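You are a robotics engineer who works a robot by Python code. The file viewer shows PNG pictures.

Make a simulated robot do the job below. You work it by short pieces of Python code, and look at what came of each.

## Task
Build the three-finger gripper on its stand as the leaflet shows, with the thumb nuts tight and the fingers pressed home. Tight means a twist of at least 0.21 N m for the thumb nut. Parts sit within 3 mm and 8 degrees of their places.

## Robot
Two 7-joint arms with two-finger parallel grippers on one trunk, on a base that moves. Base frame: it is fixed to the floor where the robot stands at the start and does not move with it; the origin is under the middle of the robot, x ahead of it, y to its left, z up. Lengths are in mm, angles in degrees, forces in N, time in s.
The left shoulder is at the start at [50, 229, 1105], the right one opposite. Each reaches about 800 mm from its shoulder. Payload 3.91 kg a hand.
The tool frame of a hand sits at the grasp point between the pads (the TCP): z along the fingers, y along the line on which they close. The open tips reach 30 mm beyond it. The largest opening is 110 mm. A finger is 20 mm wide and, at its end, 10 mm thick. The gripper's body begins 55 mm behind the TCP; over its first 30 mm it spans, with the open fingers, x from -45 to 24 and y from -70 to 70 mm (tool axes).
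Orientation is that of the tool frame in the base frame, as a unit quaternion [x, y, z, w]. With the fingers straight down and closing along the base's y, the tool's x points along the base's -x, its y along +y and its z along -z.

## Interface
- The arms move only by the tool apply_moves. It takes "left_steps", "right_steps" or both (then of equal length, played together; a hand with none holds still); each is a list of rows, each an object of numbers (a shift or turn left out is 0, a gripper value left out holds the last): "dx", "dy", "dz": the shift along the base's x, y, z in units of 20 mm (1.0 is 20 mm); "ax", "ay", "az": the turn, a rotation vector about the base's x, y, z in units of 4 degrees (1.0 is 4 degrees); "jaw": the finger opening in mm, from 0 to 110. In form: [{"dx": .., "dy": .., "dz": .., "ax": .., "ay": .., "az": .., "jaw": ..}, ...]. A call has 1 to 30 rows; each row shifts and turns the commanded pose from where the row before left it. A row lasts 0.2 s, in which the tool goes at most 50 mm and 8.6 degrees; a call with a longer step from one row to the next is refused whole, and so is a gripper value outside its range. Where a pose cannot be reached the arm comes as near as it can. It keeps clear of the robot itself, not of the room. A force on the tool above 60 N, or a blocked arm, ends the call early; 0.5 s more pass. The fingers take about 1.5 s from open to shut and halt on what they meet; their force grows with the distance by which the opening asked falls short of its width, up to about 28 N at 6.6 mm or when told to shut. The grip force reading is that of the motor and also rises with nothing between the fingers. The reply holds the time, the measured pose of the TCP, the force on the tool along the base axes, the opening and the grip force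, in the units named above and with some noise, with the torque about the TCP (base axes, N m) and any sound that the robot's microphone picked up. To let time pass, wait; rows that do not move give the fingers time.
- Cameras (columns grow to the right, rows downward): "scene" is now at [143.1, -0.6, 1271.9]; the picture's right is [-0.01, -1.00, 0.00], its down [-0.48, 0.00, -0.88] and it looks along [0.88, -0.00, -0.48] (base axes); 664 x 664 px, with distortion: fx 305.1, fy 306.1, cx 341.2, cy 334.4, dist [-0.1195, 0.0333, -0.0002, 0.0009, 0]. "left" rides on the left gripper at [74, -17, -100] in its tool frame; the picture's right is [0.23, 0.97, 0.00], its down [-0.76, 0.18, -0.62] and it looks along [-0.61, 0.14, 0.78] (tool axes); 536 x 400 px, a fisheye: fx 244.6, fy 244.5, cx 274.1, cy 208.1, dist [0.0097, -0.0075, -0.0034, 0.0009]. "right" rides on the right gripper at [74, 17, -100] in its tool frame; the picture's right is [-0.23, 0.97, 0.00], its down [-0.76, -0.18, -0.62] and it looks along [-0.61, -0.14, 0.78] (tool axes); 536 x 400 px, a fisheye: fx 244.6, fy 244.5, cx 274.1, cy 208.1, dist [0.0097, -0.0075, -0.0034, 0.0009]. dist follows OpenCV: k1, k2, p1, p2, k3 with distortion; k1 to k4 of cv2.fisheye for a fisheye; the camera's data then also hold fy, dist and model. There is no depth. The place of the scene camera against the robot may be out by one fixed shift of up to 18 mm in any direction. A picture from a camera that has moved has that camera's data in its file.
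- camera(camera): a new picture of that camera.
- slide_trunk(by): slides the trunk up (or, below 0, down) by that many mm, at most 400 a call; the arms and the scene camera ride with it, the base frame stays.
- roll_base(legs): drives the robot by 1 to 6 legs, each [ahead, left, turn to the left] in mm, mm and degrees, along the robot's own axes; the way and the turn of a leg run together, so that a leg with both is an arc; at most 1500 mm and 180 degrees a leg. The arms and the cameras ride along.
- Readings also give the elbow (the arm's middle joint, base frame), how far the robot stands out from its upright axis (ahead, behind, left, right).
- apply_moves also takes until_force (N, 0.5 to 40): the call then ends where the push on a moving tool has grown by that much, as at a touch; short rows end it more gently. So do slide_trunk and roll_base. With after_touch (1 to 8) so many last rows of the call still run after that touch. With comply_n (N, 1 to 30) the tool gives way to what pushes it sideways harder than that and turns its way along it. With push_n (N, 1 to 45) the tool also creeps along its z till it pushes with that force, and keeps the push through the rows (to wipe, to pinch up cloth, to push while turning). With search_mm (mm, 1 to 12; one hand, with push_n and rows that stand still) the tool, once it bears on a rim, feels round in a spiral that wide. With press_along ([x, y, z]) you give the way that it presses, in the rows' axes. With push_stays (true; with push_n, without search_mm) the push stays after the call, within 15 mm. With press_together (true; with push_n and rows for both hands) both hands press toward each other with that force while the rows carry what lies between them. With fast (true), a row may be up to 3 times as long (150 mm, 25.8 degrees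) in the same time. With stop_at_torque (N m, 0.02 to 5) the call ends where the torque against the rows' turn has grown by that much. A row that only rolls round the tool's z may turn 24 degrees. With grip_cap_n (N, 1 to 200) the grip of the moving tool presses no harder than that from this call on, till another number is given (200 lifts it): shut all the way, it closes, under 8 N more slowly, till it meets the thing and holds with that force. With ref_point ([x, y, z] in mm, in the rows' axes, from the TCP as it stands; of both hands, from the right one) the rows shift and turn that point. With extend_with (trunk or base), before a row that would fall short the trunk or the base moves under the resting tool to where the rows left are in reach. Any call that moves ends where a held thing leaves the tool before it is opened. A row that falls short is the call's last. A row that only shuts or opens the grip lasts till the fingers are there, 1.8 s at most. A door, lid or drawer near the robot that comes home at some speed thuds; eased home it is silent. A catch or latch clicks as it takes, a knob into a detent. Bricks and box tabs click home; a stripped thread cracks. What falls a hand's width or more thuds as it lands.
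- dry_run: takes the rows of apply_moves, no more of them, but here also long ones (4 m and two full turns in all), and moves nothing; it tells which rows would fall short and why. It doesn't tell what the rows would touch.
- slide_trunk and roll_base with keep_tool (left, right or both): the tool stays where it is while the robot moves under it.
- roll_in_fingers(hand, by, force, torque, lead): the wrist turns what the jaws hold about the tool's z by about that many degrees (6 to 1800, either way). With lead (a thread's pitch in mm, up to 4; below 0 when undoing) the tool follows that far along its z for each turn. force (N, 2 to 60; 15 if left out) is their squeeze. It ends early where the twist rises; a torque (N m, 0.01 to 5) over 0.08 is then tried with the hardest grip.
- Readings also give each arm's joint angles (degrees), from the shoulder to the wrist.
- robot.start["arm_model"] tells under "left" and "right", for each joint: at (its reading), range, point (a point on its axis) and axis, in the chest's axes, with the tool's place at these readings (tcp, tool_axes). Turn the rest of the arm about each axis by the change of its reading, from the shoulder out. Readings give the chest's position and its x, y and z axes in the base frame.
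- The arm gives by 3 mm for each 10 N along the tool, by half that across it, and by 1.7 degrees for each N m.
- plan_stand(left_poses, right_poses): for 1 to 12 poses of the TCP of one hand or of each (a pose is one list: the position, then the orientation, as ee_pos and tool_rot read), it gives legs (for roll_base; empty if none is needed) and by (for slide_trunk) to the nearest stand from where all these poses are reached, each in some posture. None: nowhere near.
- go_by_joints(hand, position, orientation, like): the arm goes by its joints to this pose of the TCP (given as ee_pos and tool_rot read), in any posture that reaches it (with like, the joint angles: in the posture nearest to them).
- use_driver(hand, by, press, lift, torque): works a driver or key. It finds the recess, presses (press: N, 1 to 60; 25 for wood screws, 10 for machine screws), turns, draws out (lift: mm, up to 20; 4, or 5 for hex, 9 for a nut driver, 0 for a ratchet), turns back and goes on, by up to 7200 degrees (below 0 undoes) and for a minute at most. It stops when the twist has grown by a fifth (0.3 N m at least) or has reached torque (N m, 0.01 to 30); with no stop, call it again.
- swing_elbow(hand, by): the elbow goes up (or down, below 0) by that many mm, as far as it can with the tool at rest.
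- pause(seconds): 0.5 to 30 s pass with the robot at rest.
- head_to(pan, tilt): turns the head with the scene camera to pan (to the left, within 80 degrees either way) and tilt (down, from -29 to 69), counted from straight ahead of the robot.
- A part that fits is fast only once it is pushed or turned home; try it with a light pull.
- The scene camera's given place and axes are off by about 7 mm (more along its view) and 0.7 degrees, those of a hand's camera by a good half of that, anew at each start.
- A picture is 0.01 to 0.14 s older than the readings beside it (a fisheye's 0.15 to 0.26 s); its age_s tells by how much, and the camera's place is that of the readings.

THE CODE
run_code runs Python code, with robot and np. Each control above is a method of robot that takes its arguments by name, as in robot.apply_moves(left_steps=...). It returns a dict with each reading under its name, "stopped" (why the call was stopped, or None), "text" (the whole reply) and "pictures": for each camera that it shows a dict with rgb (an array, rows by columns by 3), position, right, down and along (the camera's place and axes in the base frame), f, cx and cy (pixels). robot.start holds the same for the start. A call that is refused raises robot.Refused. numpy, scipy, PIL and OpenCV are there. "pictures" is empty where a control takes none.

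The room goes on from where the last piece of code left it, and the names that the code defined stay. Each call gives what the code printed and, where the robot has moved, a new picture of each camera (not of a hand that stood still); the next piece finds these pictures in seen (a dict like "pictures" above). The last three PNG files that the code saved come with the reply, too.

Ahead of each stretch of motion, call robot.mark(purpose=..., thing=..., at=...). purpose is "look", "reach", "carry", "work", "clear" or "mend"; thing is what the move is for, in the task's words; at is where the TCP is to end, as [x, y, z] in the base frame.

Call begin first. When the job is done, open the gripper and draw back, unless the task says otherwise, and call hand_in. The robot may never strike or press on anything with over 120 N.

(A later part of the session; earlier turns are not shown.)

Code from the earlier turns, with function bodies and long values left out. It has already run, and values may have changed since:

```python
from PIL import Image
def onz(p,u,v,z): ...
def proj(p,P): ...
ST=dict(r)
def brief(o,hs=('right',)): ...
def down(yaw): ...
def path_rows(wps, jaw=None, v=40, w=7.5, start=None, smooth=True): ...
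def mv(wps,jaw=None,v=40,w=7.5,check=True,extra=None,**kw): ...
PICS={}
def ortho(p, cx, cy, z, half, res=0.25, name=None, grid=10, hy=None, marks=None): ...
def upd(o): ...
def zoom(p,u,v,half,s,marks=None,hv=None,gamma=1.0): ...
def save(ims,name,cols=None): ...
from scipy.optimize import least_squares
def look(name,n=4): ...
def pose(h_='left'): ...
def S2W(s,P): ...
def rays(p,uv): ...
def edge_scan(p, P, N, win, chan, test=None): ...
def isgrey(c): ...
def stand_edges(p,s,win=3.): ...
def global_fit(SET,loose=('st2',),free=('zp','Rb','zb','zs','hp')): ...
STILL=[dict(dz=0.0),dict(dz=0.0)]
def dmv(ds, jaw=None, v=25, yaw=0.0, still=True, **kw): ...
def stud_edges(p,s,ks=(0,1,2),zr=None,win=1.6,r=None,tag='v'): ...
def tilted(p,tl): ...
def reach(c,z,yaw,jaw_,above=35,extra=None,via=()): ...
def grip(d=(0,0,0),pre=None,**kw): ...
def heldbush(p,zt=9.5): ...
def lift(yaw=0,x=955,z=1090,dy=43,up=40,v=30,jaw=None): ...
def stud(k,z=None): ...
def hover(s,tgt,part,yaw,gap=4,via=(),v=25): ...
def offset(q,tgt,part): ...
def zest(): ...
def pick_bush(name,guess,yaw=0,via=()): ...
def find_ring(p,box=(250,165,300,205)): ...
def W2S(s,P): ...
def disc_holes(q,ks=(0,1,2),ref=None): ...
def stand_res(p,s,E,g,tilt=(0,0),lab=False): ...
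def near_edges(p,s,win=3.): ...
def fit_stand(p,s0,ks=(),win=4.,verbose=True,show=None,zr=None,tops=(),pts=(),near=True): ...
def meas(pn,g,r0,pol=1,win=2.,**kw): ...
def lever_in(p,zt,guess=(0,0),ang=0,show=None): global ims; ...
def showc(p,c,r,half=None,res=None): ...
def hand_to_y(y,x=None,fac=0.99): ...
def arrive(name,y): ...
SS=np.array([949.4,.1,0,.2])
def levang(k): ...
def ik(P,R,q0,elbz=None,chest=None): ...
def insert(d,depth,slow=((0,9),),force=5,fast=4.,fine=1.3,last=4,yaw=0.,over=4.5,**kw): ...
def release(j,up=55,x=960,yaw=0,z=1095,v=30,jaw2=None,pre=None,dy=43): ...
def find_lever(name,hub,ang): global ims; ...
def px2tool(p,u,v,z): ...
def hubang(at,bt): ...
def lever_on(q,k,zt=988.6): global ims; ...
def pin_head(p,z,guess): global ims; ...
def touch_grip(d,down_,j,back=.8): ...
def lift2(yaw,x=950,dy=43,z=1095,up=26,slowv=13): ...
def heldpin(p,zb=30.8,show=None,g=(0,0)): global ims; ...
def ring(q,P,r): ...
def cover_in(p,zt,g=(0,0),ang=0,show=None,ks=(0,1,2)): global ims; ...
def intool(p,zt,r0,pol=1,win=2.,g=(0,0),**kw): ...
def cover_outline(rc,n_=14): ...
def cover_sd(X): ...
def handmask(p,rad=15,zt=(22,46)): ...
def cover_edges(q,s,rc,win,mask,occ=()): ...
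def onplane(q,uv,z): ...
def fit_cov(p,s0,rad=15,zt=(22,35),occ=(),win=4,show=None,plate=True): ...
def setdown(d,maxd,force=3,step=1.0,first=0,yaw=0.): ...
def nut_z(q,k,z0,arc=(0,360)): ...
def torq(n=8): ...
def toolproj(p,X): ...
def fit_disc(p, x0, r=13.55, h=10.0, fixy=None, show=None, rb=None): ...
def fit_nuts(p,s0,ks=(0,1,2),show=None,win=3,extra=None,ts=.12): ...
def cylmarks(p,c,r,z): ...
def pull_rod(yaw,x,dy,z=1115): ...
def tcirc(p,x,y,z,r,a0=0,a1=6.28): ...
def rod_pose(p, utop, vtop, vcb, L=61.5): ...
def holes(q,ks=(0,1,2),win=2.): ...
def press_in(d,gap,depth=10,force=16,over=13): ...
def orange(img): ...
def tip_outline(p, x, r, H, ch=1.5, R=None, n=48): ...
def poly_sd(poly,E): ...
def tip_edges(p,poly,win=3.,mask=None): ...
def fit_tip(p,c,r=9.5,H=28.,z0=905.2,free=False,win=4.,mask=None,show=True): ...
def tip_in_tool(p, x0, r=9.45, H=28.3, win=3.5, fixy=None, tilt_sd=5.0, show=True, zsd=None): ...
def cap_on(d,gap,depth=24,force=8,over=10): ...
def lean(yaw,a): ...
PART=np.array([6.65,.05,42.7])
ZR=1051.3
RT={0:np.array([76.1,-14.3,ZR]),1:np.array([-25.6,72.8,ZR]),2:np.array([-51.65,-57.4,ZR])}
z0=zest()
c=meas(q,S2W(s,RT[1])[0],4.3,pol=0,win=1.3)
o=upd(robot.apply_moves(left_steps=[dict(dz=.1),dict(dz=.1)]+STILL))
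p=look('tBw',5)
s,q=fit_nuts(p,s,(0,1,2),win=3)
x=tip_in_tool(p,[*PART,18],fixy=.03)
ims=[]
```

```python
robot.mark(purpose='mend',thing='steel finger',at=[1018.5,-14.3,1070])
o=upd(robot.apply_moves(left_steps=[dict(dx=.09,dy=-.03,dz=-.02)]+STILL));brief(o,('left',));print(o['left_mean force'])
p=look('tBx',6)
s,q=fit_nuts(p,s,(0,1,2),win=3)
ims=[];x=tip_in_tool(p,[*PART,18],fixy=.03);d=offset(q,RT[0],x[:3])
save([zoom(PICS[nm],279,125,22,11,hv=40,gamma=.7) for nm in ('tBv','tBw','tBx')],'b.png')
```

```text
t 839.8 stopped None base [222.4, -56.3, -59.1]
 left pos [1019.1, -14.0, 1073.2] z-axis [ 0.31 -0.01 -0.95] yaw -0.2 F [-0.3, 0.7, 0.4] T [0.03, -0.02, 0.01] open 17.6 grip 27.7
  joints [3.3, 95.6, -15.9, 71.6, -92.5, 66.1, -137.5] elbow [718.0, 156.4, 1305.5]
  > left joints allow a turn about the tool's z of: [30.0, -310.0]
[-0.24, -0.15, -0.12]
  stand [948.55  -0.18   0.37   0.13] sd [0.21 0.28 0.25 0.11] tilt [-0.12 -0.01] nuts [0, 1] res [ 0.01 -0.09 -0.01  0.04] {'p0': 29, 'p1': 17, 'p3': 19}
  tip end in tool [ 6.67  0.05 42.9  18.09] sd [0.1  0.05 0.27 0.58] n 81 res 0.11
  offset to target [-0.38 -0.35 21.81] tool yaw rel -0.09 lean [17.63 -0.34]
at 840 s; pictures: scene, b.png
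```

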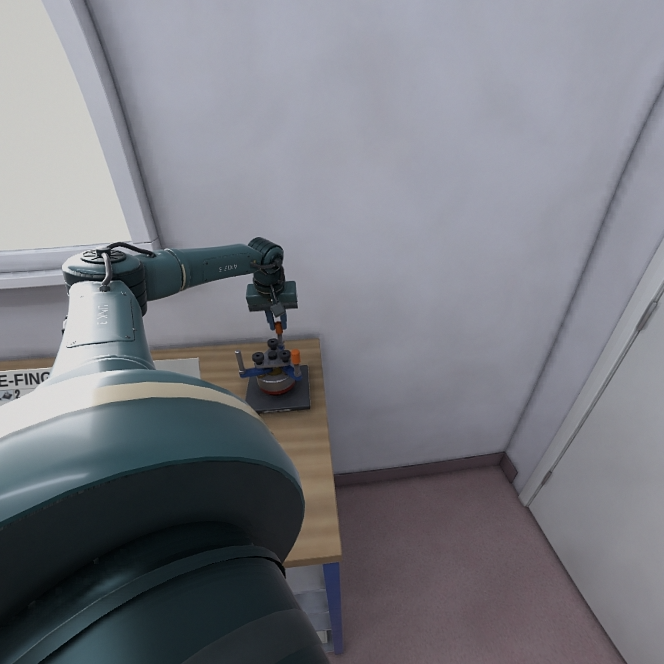

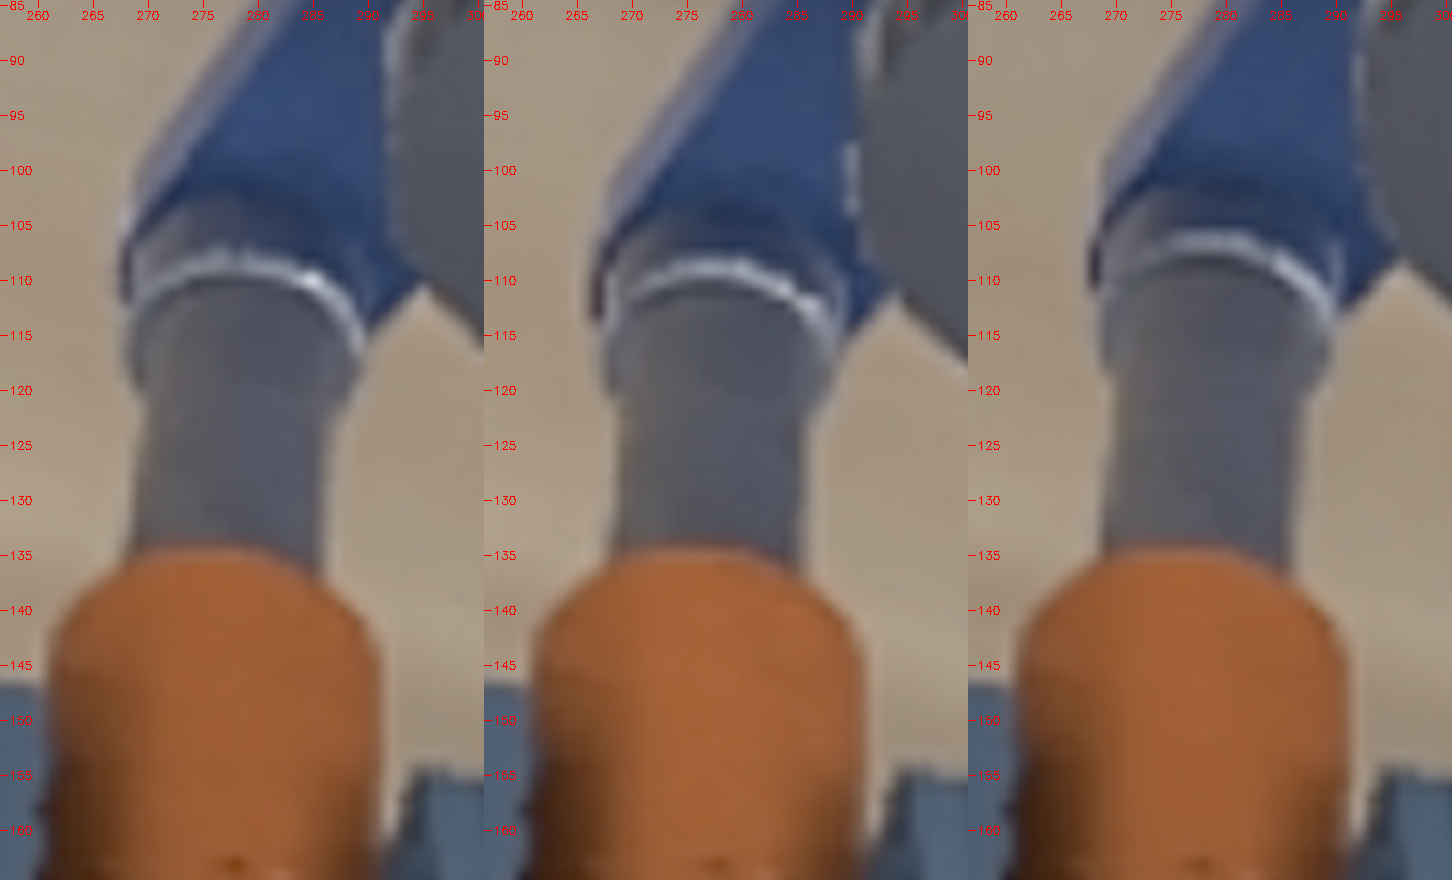

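```python
rows=[dict(dx=-.012,dy=-.012,dz=-.08)]+[dict(dx=-.003,dz=-.07) for i in range(5)]+[dict(dz=0.),dict(jaw=34.)]
o=upd(robot.apply_moves(left_steps=rows));brief(o,('left',))
o=upd(robot.pause(seconds=.5));print(o['left_mean force'],o.get('heard'))
p=look('tBy',6)
s,q=fit_nuts(p,s,(0,1,2),win=3)
def tip_on_rod(q,k,z0=1027.6,show=True):
    s=q['s'];x=np.array([RT[k][0],RT[k][1],z0])
    for w in (3.5,2.5):
        E=tip_edges(q,tip_outline(q,S2W(s,x)[0],9.45,28.3),w)
        o=least_squares(lambda x:poly_sd(tip_outline(q,S2W(s,x)[0],9.45,28.3),E)/.25,x,loss='soft_l1');x=o.x
    print('  tip',k,'open end',x,'off rod',x[:2]-RT[k][:2],'depth %.1f'%(ZR-x[2]),'sd',np.sqrt(np.diag(np.linalg.inv(o.jac.T@o.jac))),len(E))
    if show: m=E.mean(0);ims.append(zoom(q,m[0],m[1],36,8,np.concatenate([tip_outline(q,S2W(s,x)[0],9.45,28.3),E])))
    return x
ims=[];tip_on_rod(q,0);save(ims,'a.png')
```

```text
t 841.9 stopped None base [222.4, -56.3, -59.1]
 left pos [1018.6, -16.3, 1064.0] z-axis [ 0.31 -0.   -0.95] yaw -0.1 F [0.3, 0.0, 0.3] T [-0.01, -0.03, 0.0] open 33.7 grip 0.1
  joints [2.5, 94.1, -14.7, 71.6, -94.5, 66.0, -136.9] elbow [718.7, 155.5, 1295.4]
  > left joints allow a turn about the tool's z of: [30.0, -310.0]
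  > heard: snap
[0.28, -0.4, -0.33] None
  stand [948.97   0.64   1.76   0.01] sd [0.2  0.31 0.24 0.12] tilt [-0.16  0.04] nuts [0, 1] res [-0.03 -0.12  0.01  0.07] {'p0': 29, 'p1': 15, 'p3': 19}
  tip 0 open end [  75.6   -14.82 1028.  ] off rod [-0.5  -0.52] depth 23.3 sd [0.13 0.03 0.11] 106
at 842 s; pictures: scene, left, a.png
```

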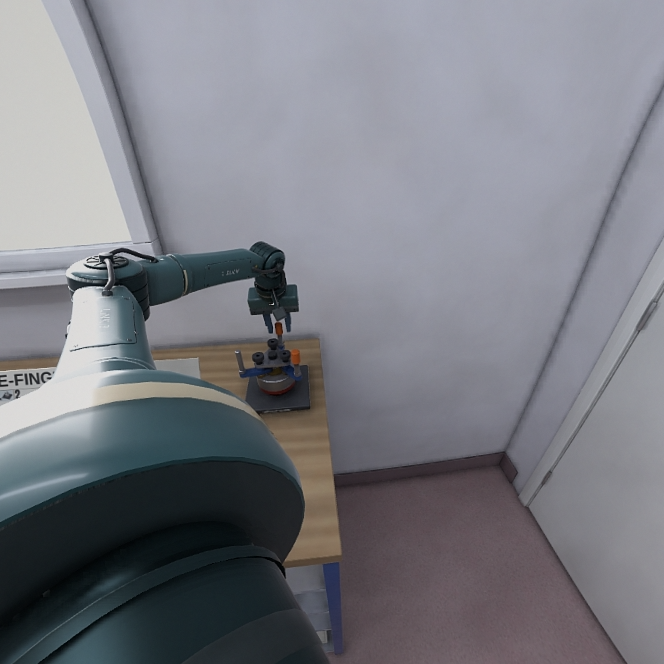

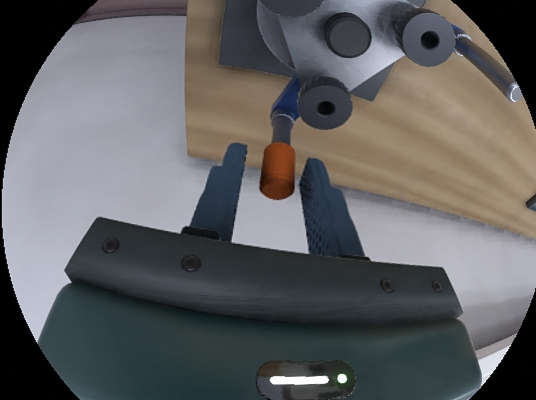

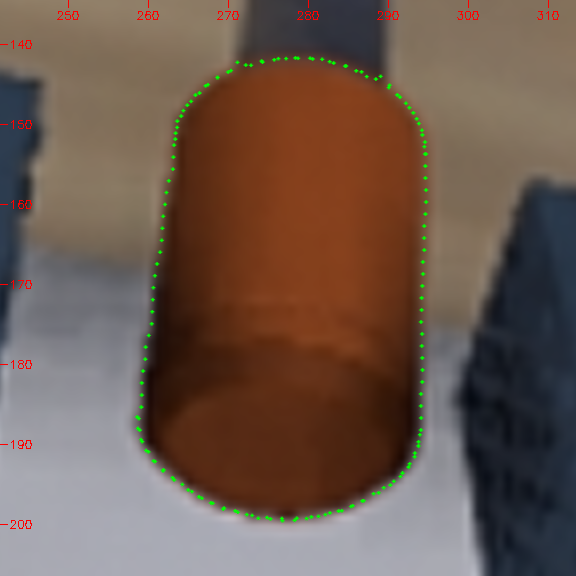

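```python
robot.mark(purpose='mend',thing='steel finger',at=[897.7,-57.3,1066])
t,R=pose();c=S2W(s,RT[2])[0]
mv([(t+[0,0,44],None),([c[0]+12,c[1]+4,1110],down(0)),([c[0],c[1],1096],None),([c[0],c[1],1071],None)],jaw=36,v=28,extra=STILL)
p=look('tAx',6)
s,q=fit_nuts(p,s,(0,1,2),win=3,show='a.png')
ims=[];tip_on_rod(q,2)
v=q['Rt'].T@(S2W(s,[*RT[2][:2],1028])[0]-q['t']);print('upright place in tool',v)
xt=tip_in_tool(p,[*v,0]);save(ims,'b.png')
```

```text
t 844.6 stopped None base [222.4, -56.3, -59.1]
 left pos [897.5, -58.3, 1069.7] z-axis [-0. -0. -1.] yaw -0.1 F [0.4, 0.8, -0.1] T [0.01, 0.05, 0.03] open 36.0 grip 0.2
  joints [9.7, 102.6, -26.3, 89.8, -76.9, 74.1, -126.7] elbow [707.7, 163.9, 1338.5]
  > left joints allow a turn about the tool's z of: [40.0, -340.0]
  stand [949.08   0.37  -0.99   0.13] sd [0.39 0.37 0.33 0.13] tilt [-0.19  0.13] nuts [1, 2] res [-0.07  0.1  -0.02 -0.13] {'p0': 18, 'p1': 25, 'p3': 10, 'n2': 49}
  tip 2 open end [ -51.35  -57.34 1028.08] off rod [0.3  0.06] depth 23.2 sd [0.11 0.03 0.2 ] 92
upright place in tool [-1.18 -0.71 42.6 ]
  tip end in tool [-1.55 -0.64 42.87  0.34] sd [0.12 0.04 0.27 0.32] n 93 res 0.09
at 845 s; pictures: scene, left, a.png, b.png
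```

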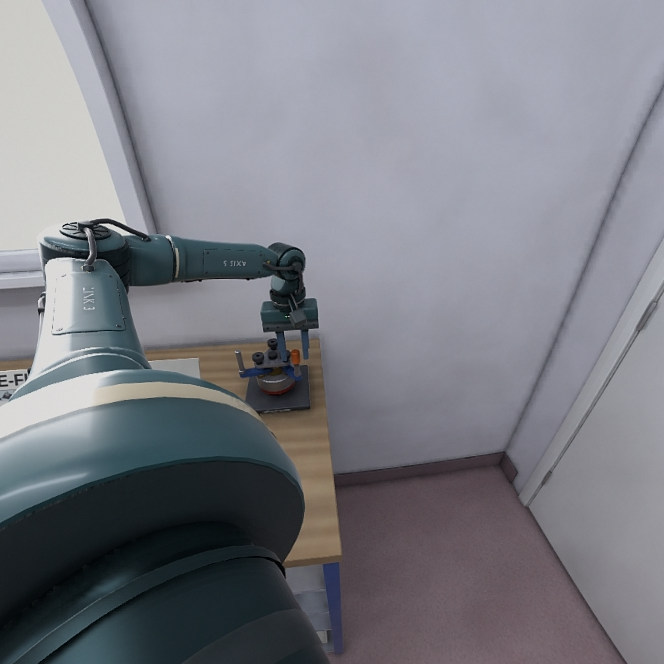

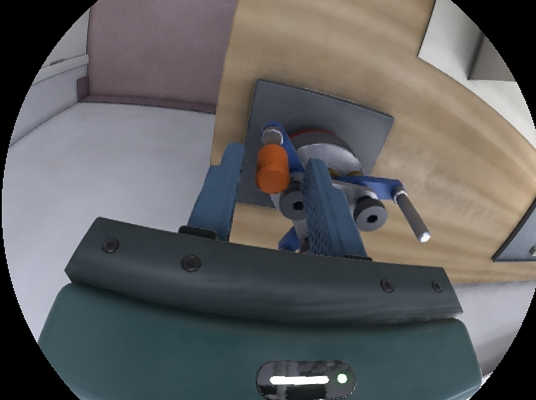

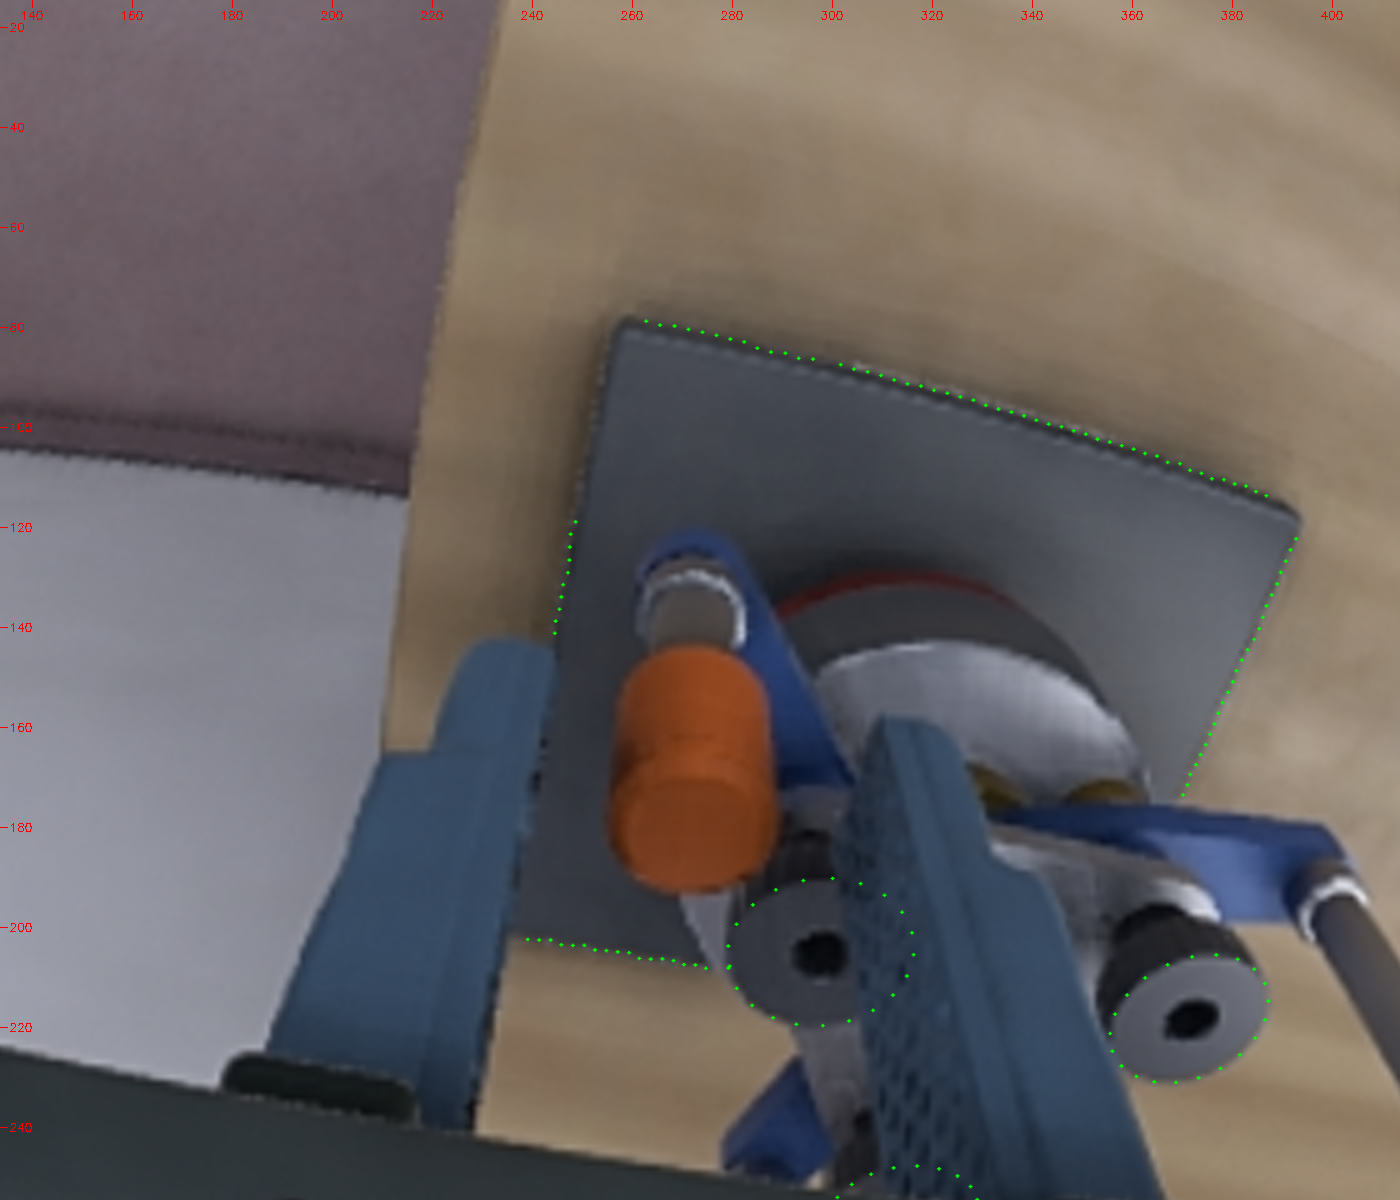

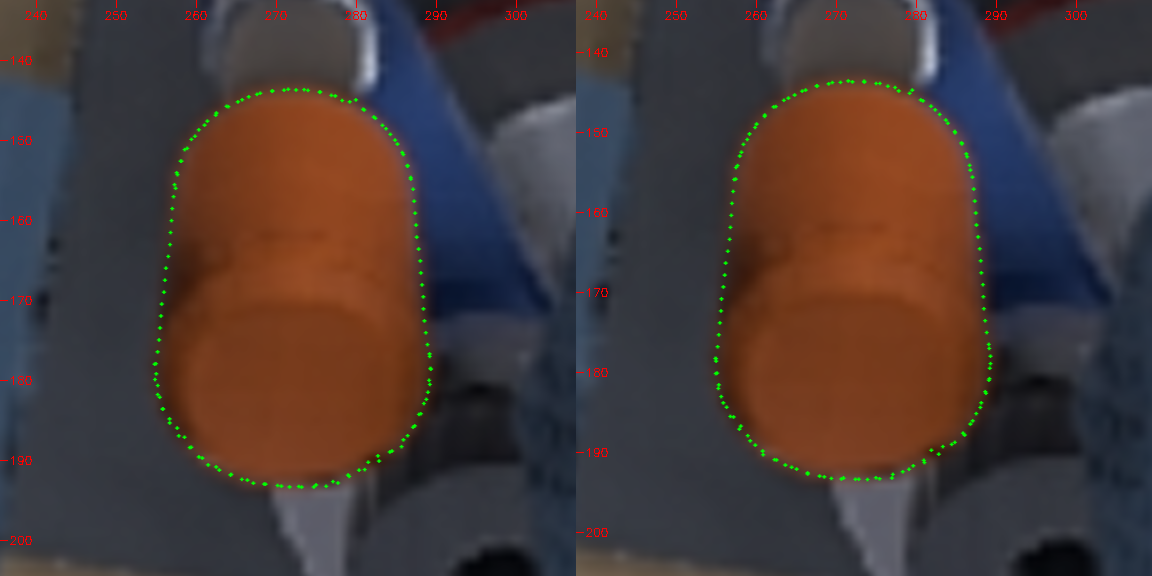

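```python
o=upd(robot.apply_moves(left_steps=[dict(dy=-.034,jaw=24.),dict(jaw=0.)]+STILL));brief(o,('left',));print(o['left_mean force'])
p=look('tAy',6)
s,q=fit_nuts(p,s,(0,1,2),win=3)
ims=[];xt=tip_in_tool(p,[-1.5,0,42.8,0],fixy=.03);d=offset(q,RT[2],xt[:3])
save([zoom(PICS[nm],274,150,26,12,hv=40,gamma=.7) for nm in ('tAx','tAy')],'b.png')
```

```text
t 846.0 stopped None base [222.4, -56.3, -59.1]
 left pos [897.5, -58.4, 1069.7] z-axis [-0. -0. -1.] yaw -0.1 F [0.0, -0.3, 1.0] T [0.01, 0.01, 0.02] open 18.0 grip 28.1
  joints [9.7, 102.6, -26.3, 89.8, -76.9, 74.1, -126.8] elbow [707.7, 163.9, 1338.5]
  > left joints allow a turn about the tool's z of: [40.0, -340.0]
[0.23, -0.14, -0.08]
  stand [948.92   0.13  -0.61   0.09] sd [0.45 0.41 0.33 0.13] tilt [-0.26  0.11] nuts [1, 2] res [-0.06  0.12 -0.03 -0.15] {'p0': 9, 'p1': 25, 'p3': 11, 'n2': 49}
  tip end in tool [-1.25 -0.06 42.03 -0.74] sd [0.17 0.08 0.43 0.42] n 70 res 0.13
  offset to target [-0.31 -0.67 23.11] tool yaw rel -0.18 lean [-0.33 -0.3 ]
at 846 s; pictures: scene, left, b.png
```

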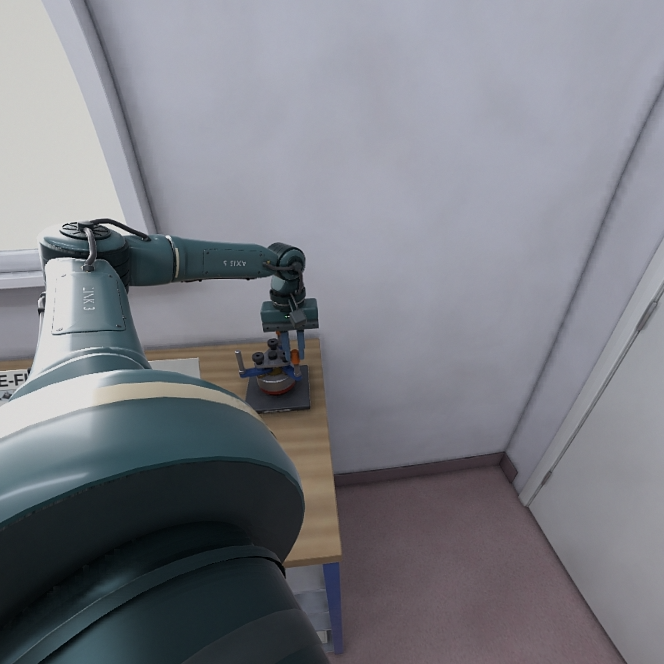

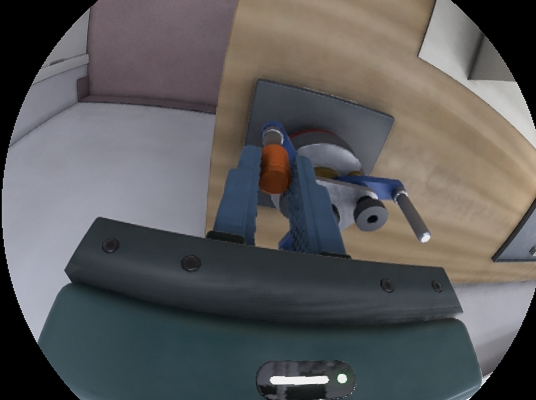

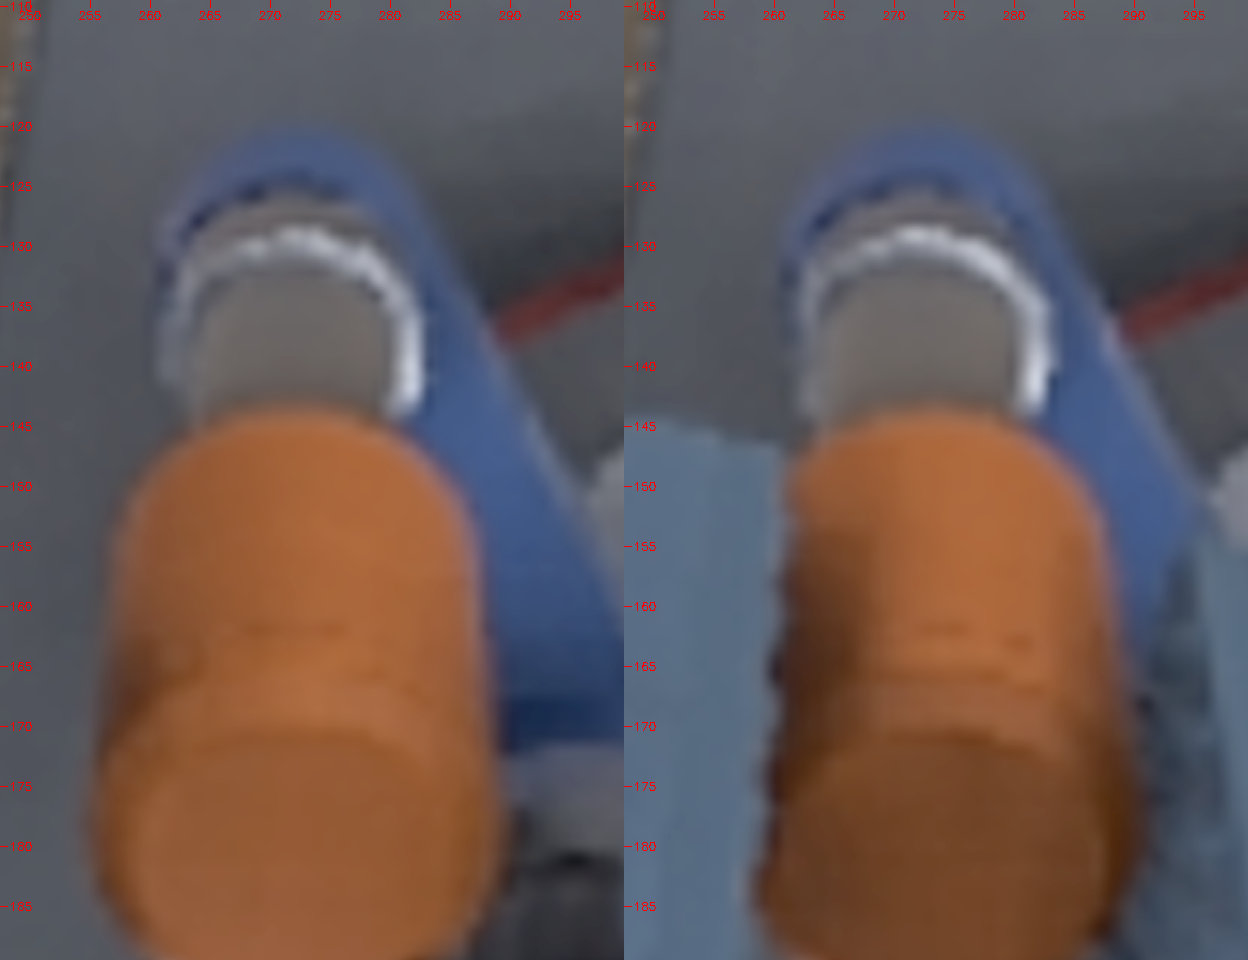

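```python
rows=[dict(dy=-.008,dz=-.06)]+[dict(dx=-.003,dz=-.065) for i in range(5)]+[dict(dz=0.),dict(jaw=34.)]
o=upd(robot.apply_moves(left_steps=rows));brief(o,('left',))
o=upd(robot.pause(seconds=.5));print(o['left_mean force'],o.get('heard'))
p=look('tAz',6)
s,q=fit_nuts(p,s,(0,1,2),win=3)
ims=[];tip_on_rod(q,2);save(ims,'a.png')
offset(q,[*RT[2][:2],1028],[-1.4,0,42.5])
```

```text
t 848.1 stopped None base [222.4, -56.3, -59.1]
 left pos [896.6, -56.1, 1062.1] z-axis [-0.   -0.01 -1.  ] yaw -0.1 F [0.0, 1.3, 1.4] T [0.02, 0.0, -0.01] open 33.9 grip 0.0
  joints [9.5, 102.2, -27.2, 90.0, -77.2, 72.9, -126.6] elbow [711.1, 164.1, 1336.6]
  > left joints allow a turn about the tool's z of: [40.0, -340.0]
  > heard: snap
[0.27, -0.18, 0.28] None
  stand [949.04   0.4   -0.55   0.17] sd [0.55 0.54 0.35 0.17] tilt [-0.14  0.13] nuts [1] res [-0.07 -0.03] {'p0': 17, 'p1': 26, 'p3': 7, 'n2': 47}
  tip 2 open end [ -52.06  -57.78 1029.08] off rod [-0.41 -0.38] depth 22.2 sd [0.1  0.03 0.16] 99
  offset to target [ 1.25 -0.22  8.31] tool yaw rel -0.19 lean [-0.24 -0.21]
at 849 s; pictures: scene, left, a.png
```

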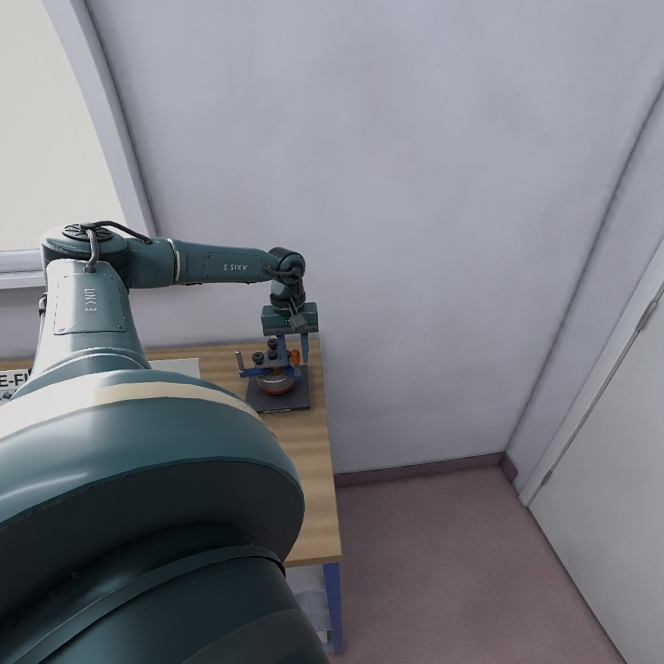

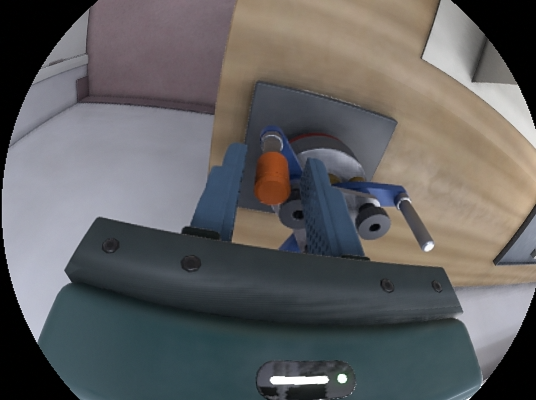

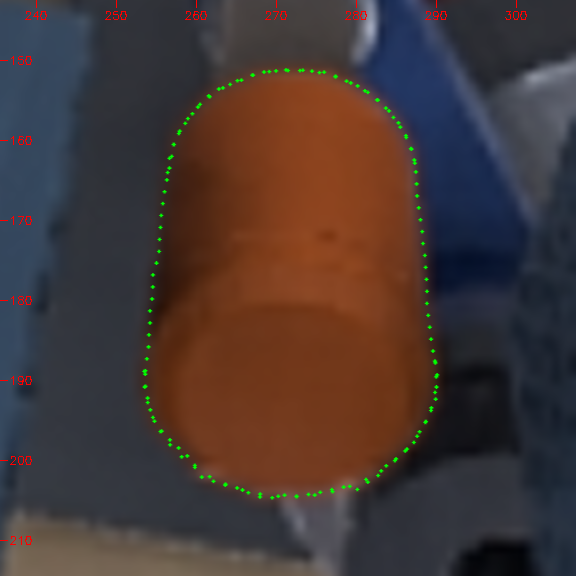

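```python
robot.mark(purpose='clear',thing='orange tip',at=[940,-20,1120])
t,R=pose();bx,by,bh=ST['robot x, y, heading']
mv([(t+[0,0,44],None),([bx+718,by+40,1120],down(0))],v=30)
robot.mark(purpose='reach',thing='orange tip',at=[772,960,950])
hand_to_y(950,x=200)
robot.pause(seconds=.5)
p=look('tCa',5)
print(proj(p,[772.3,959.6,920]))
Image.fromarray(zoom(p,274,60,100,5,hv=60)).save('a.png')
```

```text
t 850.0 stopped None base [222.4, -56.3, -59.1]
 left pos [942.3, -16.0, 1120.4] z-axis [-0.  0. -1.] yaw -0.1 F [0.0, 0.8, -0.4] T [-0.01, 0.04, -0.01] open 33.9 grip 0.1
  joints [10.9, 104.1, -23.1, 77.5, -73.8, 82.0, -138.6] elbow [705.9, 166.1, 1348.2]
  > left joints allow a turn about the tool's z of: [30.0, -350.0]
  arm centre line to leaflet top edge 177 shoulder [ 443.52   15.64 1276.3 ] elbow [ 706.35  165.71 1346.44] wrist [ 942.23  -16.97 1309.03]
t 855.2 stopped None base [205.7, 891.1, -59.6]
 left pos [929.0, 932.8, 1120.3] z-axis [ 0.  0. -1.] yaw -0.1 F [-0.1, 0.4, 0.0] T [-0.01, -0.01, -0.01] open 33.9 grip 0.1
  joints [11.0, 104.2, -23.3, 77.6, -73.7, 81.8, -138.6] elbow [693.1, 1114.5, 1347.6]
[[325.71 -17.36]]
at 856 s; pictures: scene, right, left, a.png
```

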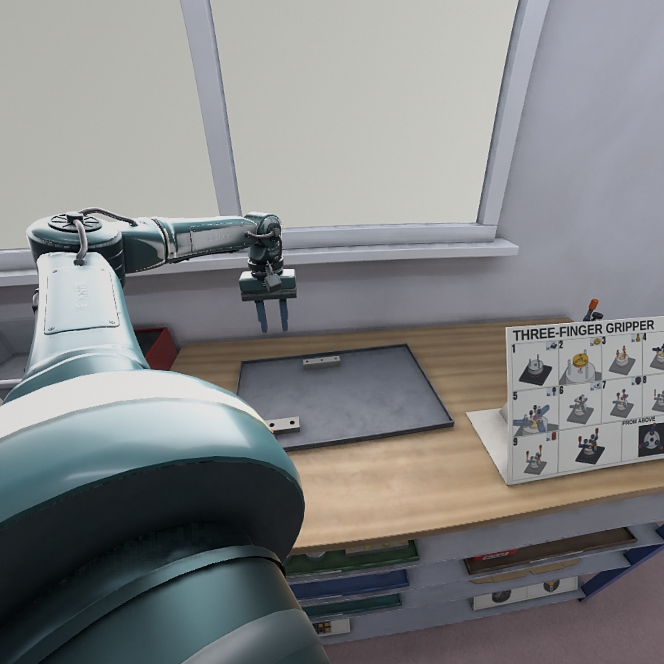

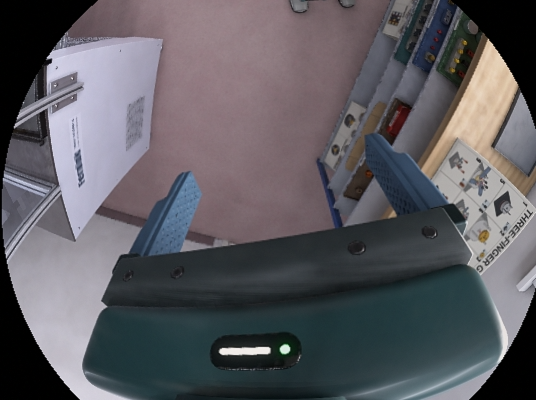

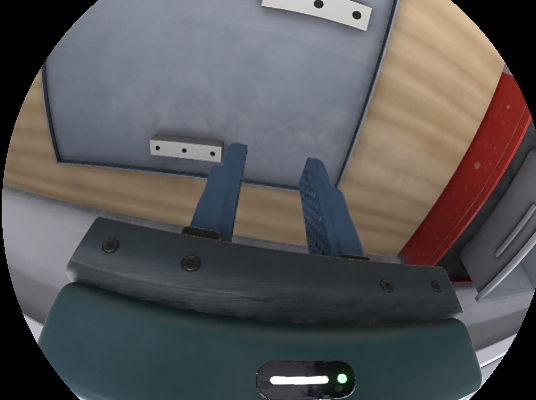

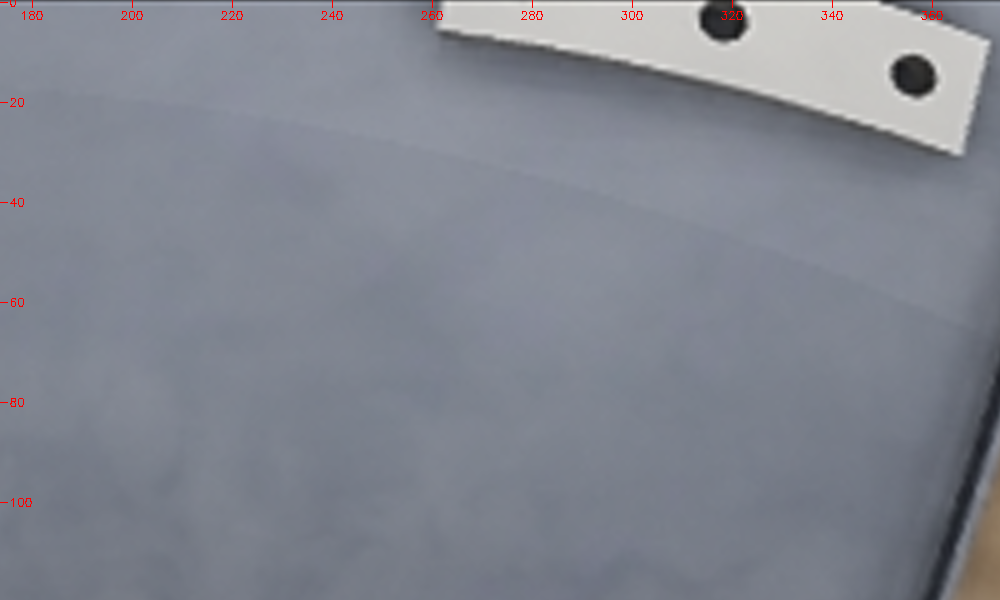

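```python
hb=onz(PICS['f3b'],302.6,91.2,920.5);hc=onz(p,318.3,3.9,920.5);C=hc[:2]+np.array([771.6,959.45])-hb[:2];print(hb,hc,C)
C=(C+[772.3,959.6])/2
mv([([C[0]+22,C[1]-3,1030],down(0)),([C[0]-1,C[1],985],None),([C[0]-1,C[1],956],None)],jaw=34,v=32,extra=STILL)
p=look('tCb',6)
ims=[];x=fit_tip(p,C,r=9.45,H=28.3,win=5);print(p['t'],ST['left_ee_pos'])
v=p['Rt'].T@(np.array([x[0],x[1],905.2])-p['t']);print(v)
xt=tip_in_tool(p,[*v,0],tilt_sd=.2)
save([ims[1],ortho(p,x[0]+5,x[1],920.5,40,.14)],'a.png')
```

```text
[801.31 956.83 920.5 ] [801.69 958.14 920.5 ] [771.98 960.76]
t 858.0 stopped None base [205.7, 891.3, -59.6]
 left pos [772.6, 959.5, 958.5] z-axis [ 0.  0. -1.] yaw -0.1 F [0.1, -0.3, 0.9] T [0.04, -0.01, -0.04] open 33.9 grip 0.1
  joints [15.1, 111.7, -62.1, 114.0, -85.4, 41.0, -113.6] elbow [673.4, 1128.7, 1373.6]
  > left joints allow a turn about the tool's z of: [60.0, -360.0]
  tip [773.12 959.3    9.42  28.31] n 87 res 0.08
[772.38 958.   956.93] [772.6, 959.5, 958.5]
[-0.69  1.1  51.74]
  tip end in tool [-0.87  1.23 52.14  0.2 ] sd [0.13 0.05 0.3  0.25] n 87 res 0.09
at 858 s; pictures: scene, left, a.png
```

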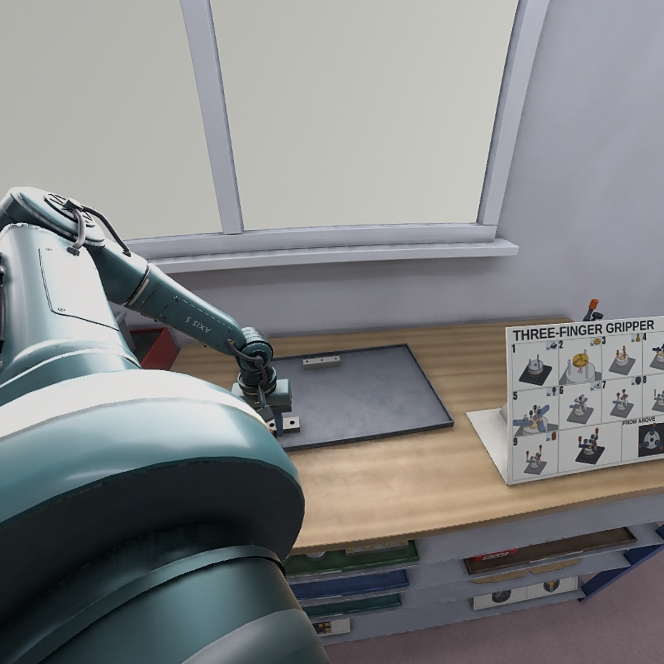

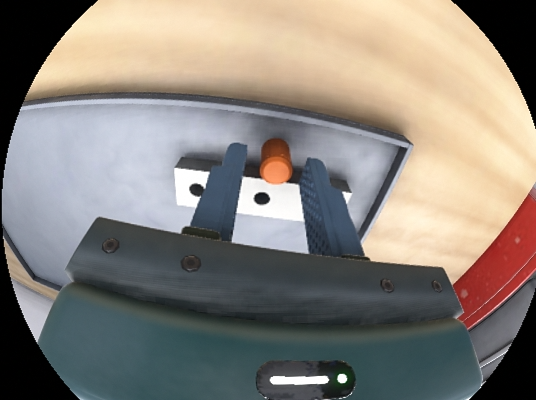

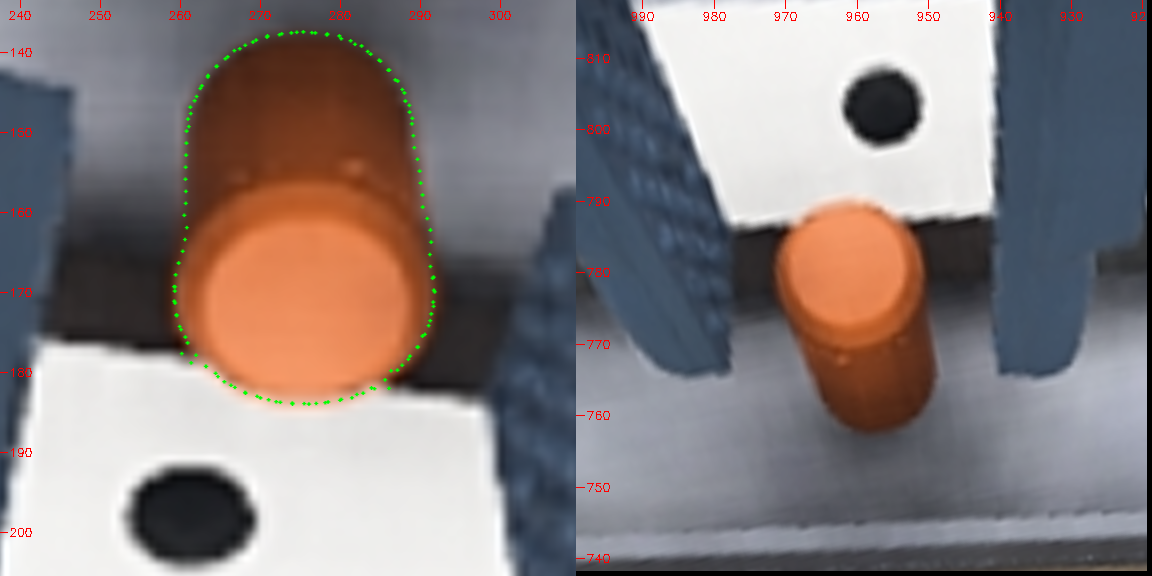

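```python
o=upd(robot.apply_moves(left_steps=[dict(dx=-.03,dy=.06,dz=-.15,jaw=27.),dict(dz=-.2),dict(jaw=0.)]));brief(o,('left',))
robot.pause(seconds=.5)
p0=look('tCg',4)
ims=[];x0=tip_in_tool(p0,[-1.4,0,45,0],fixy=0.03)
robot.mark(purpose='carry',thing='orange tip',at=[924,73,1073])
t,R=pose();bx,by,bh=ST['robot x, y, heading']
r1=[dict(dz=.2),dict(dz=.45),dict(dz=.85)]
r2=path_rows([(t+[14,0,62],None),([bx+712,by+48,1124],down(20))],v=36,start=(t+[0,0,30],R))
tx=robot.dry_run(left_steps=r1+r2)['text'];assert tx.startswith('every row'),tx
o=upd(robot.apply_moves(left_steps=r1+r2+STILL));brief(o,('left',))
p=look('tCh',5);x=tip_in_tool(p,[*x0[:3],0],fixy=0.03)
save(ims,'a.png')
```

```text
t 859.3 stopped None base [205.7, 891.3, -59.6]
 left pos [771.6, 960.7, 952.1] z-axis [-0.  0. -1.] yaw -0.1 F [-1.2, -0.3, 0.2] T [0.0, 0.01, 0.01] open 18.3 grip 28.1
  joints [14.7, 111.1, -62.9, 113.7, -86.2, 39.7, -113.4] elbow [675.6, 1130.1, 1372.5]
  > left joints allow a turn about the tool's z of: [60.0, -360.0]
  tip end in tool [-1.61 -0.   45.64  0.15] sd [0.16 0.07 0.43 0.43] n 69 res 0.11
t 862.4 stopped None base [205.7, 891.3, -59.6]
 left pos [920.5, 940.4, 1126.5] z-axis [ 0.   -0.01 -1.  ] yaw 20.0 F [1.0, 0.7, 0.3] T [0.05, 0.0, -0.01] open 18.0 grip 28.7
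  joints [12.1, 109.2, -29.2, 80.4, -68.1, 77.7, -119.6] elbow [682.5, 1119.6, 1372.4]
  > left joints allow a turn about the tool's z of: [50.0, -330.0]
  tip end in tool [-2.01  0.05 46.43  1.03] sd [0.15 0.06 0.37 0.39] n 68 res 0.16
at 862 s; pictures: scene, left, a.png
```

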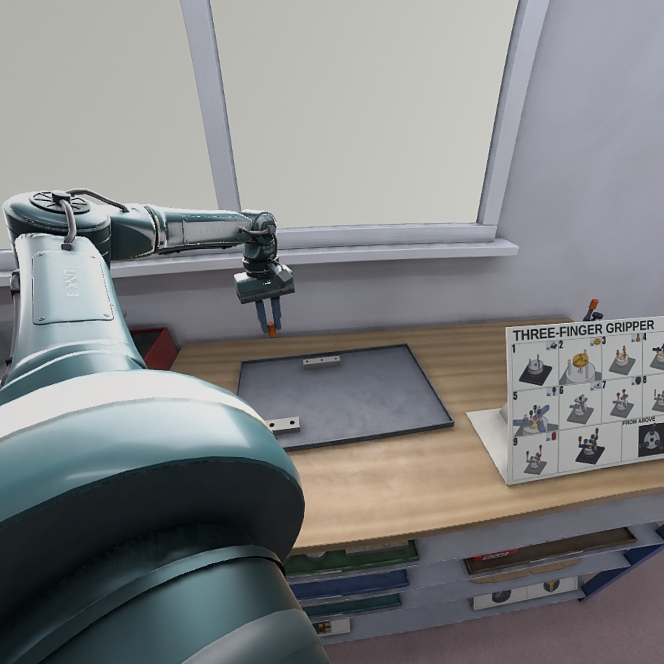

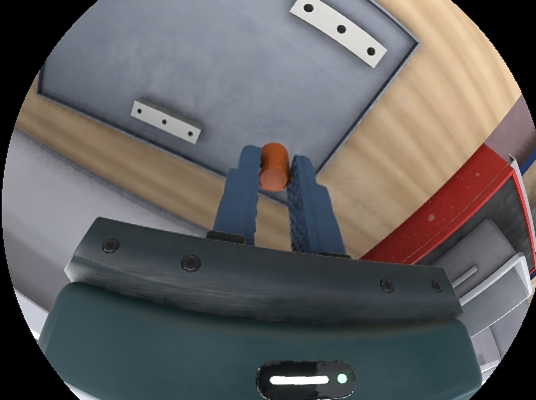

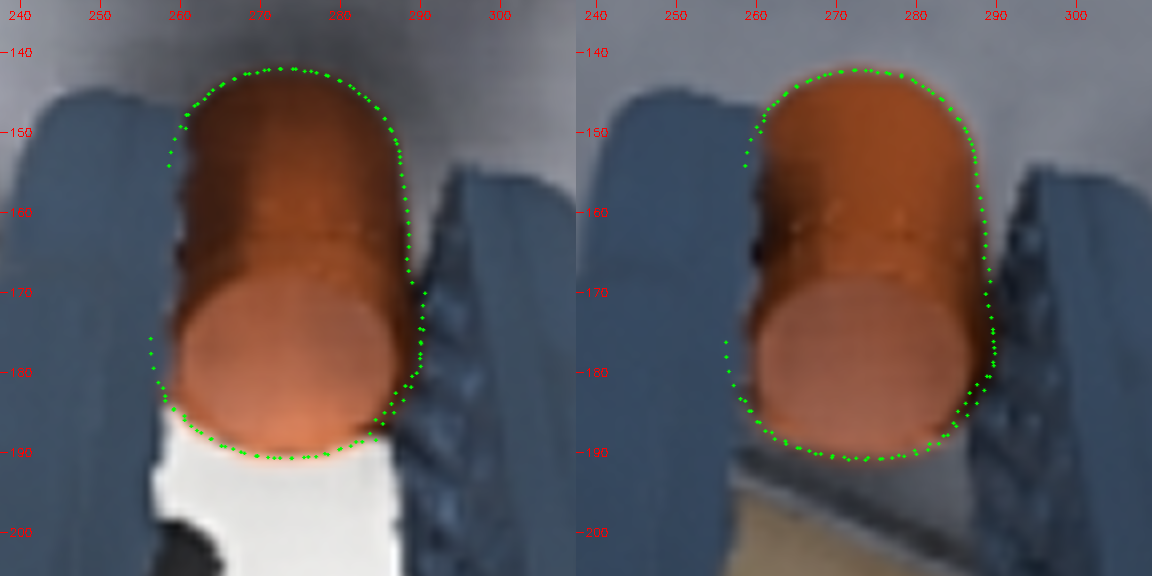

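```python
import inspect
PART=np.array([-1.7,.03,45.7])
print(pose(),SS,RT,ZR)
```

```text
(array([ 918.95,  939.83, 1125.17]), Rotation.from_matrix(array([[-0.94, -0.34,  0.  ],
                            [-0.34,  0.94, -0.  ],
                            [ 0.  , -0.  , -1.  ]]))) [949.4   0.1   0.    0.2] {0: array([  76.1,  -14.3, 1051.3]), 1: array([ -25.6,   72.8, 1051.3]), 2: array([ -51.65,  -57.4 , 1051.3 ])} 1051.3
at 862 s; pictures: none, as the robot has not moved
```

```python
robot.mark(purpose='carry',thing='orange tip',at=[924,73,1073])
o=hand_to_y(76,x=211)
o=upd(robot.pause(seconds=.5));brief(o,('left',))
p=look('c1');ims=[]
s,q=fit_nuts(p,SS,show='a.png',extra=[(RT[1],4.3)])
Image.fromarray(p['rgb']).resize((1072,800)).save('b.png')
```

```text
arm centre line to leaflet top edge 190 shoulder [ 430.22  965.14 1276.3 ] elbow [ 683.49 1118.37 1370.62] wrist [ 919.95  941.19 1314.83]
t 866.8 stopped None base [223.4, 33.7, -58.4]
 left pos [932.1, 92.7, 1126.0] z-axis [ 0. -0. -1.] yaw 20.9 F [0.6, -0.4, 0.1] T [0.0, 0.0, 0.01] open 18.0 grip 28.6
  joints [12.1, 109.3, -29.2, 80.4, -68.1, 77.6, -119.6] elbow [692.3, 270.8, 1375.3]
t 867.3 stopped None base [223.3, 34.2, -58.4]
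 left pos [933.7, 93.9, 1126.6] z-axis [ 0. -0. -1.] yaw 20.9 F [0.4, 0.7, 0.3] T [0.0, -0.03, -0.02] open 18.0 grip 27.9
  joints [12.2, 109.3, -29.3, 80.4, -68.0, 77.6, -119.6] elbow [691.3, 269.4, 1370.6]
  stand [947.8    0.33   0.49   0.11] sd [0.29 0.35 0.27 0.09] tilt [0.04 0.1 ] nuts [0, 1, 2] res [ 0.01 -0.12 -0.04  0.13  0.02  0.02] {'p0': 34, 'p1': 33, 'p2': 35, 'p3': 14}
at 867 s; pictures: scene, right, left, a.png, b.png
```

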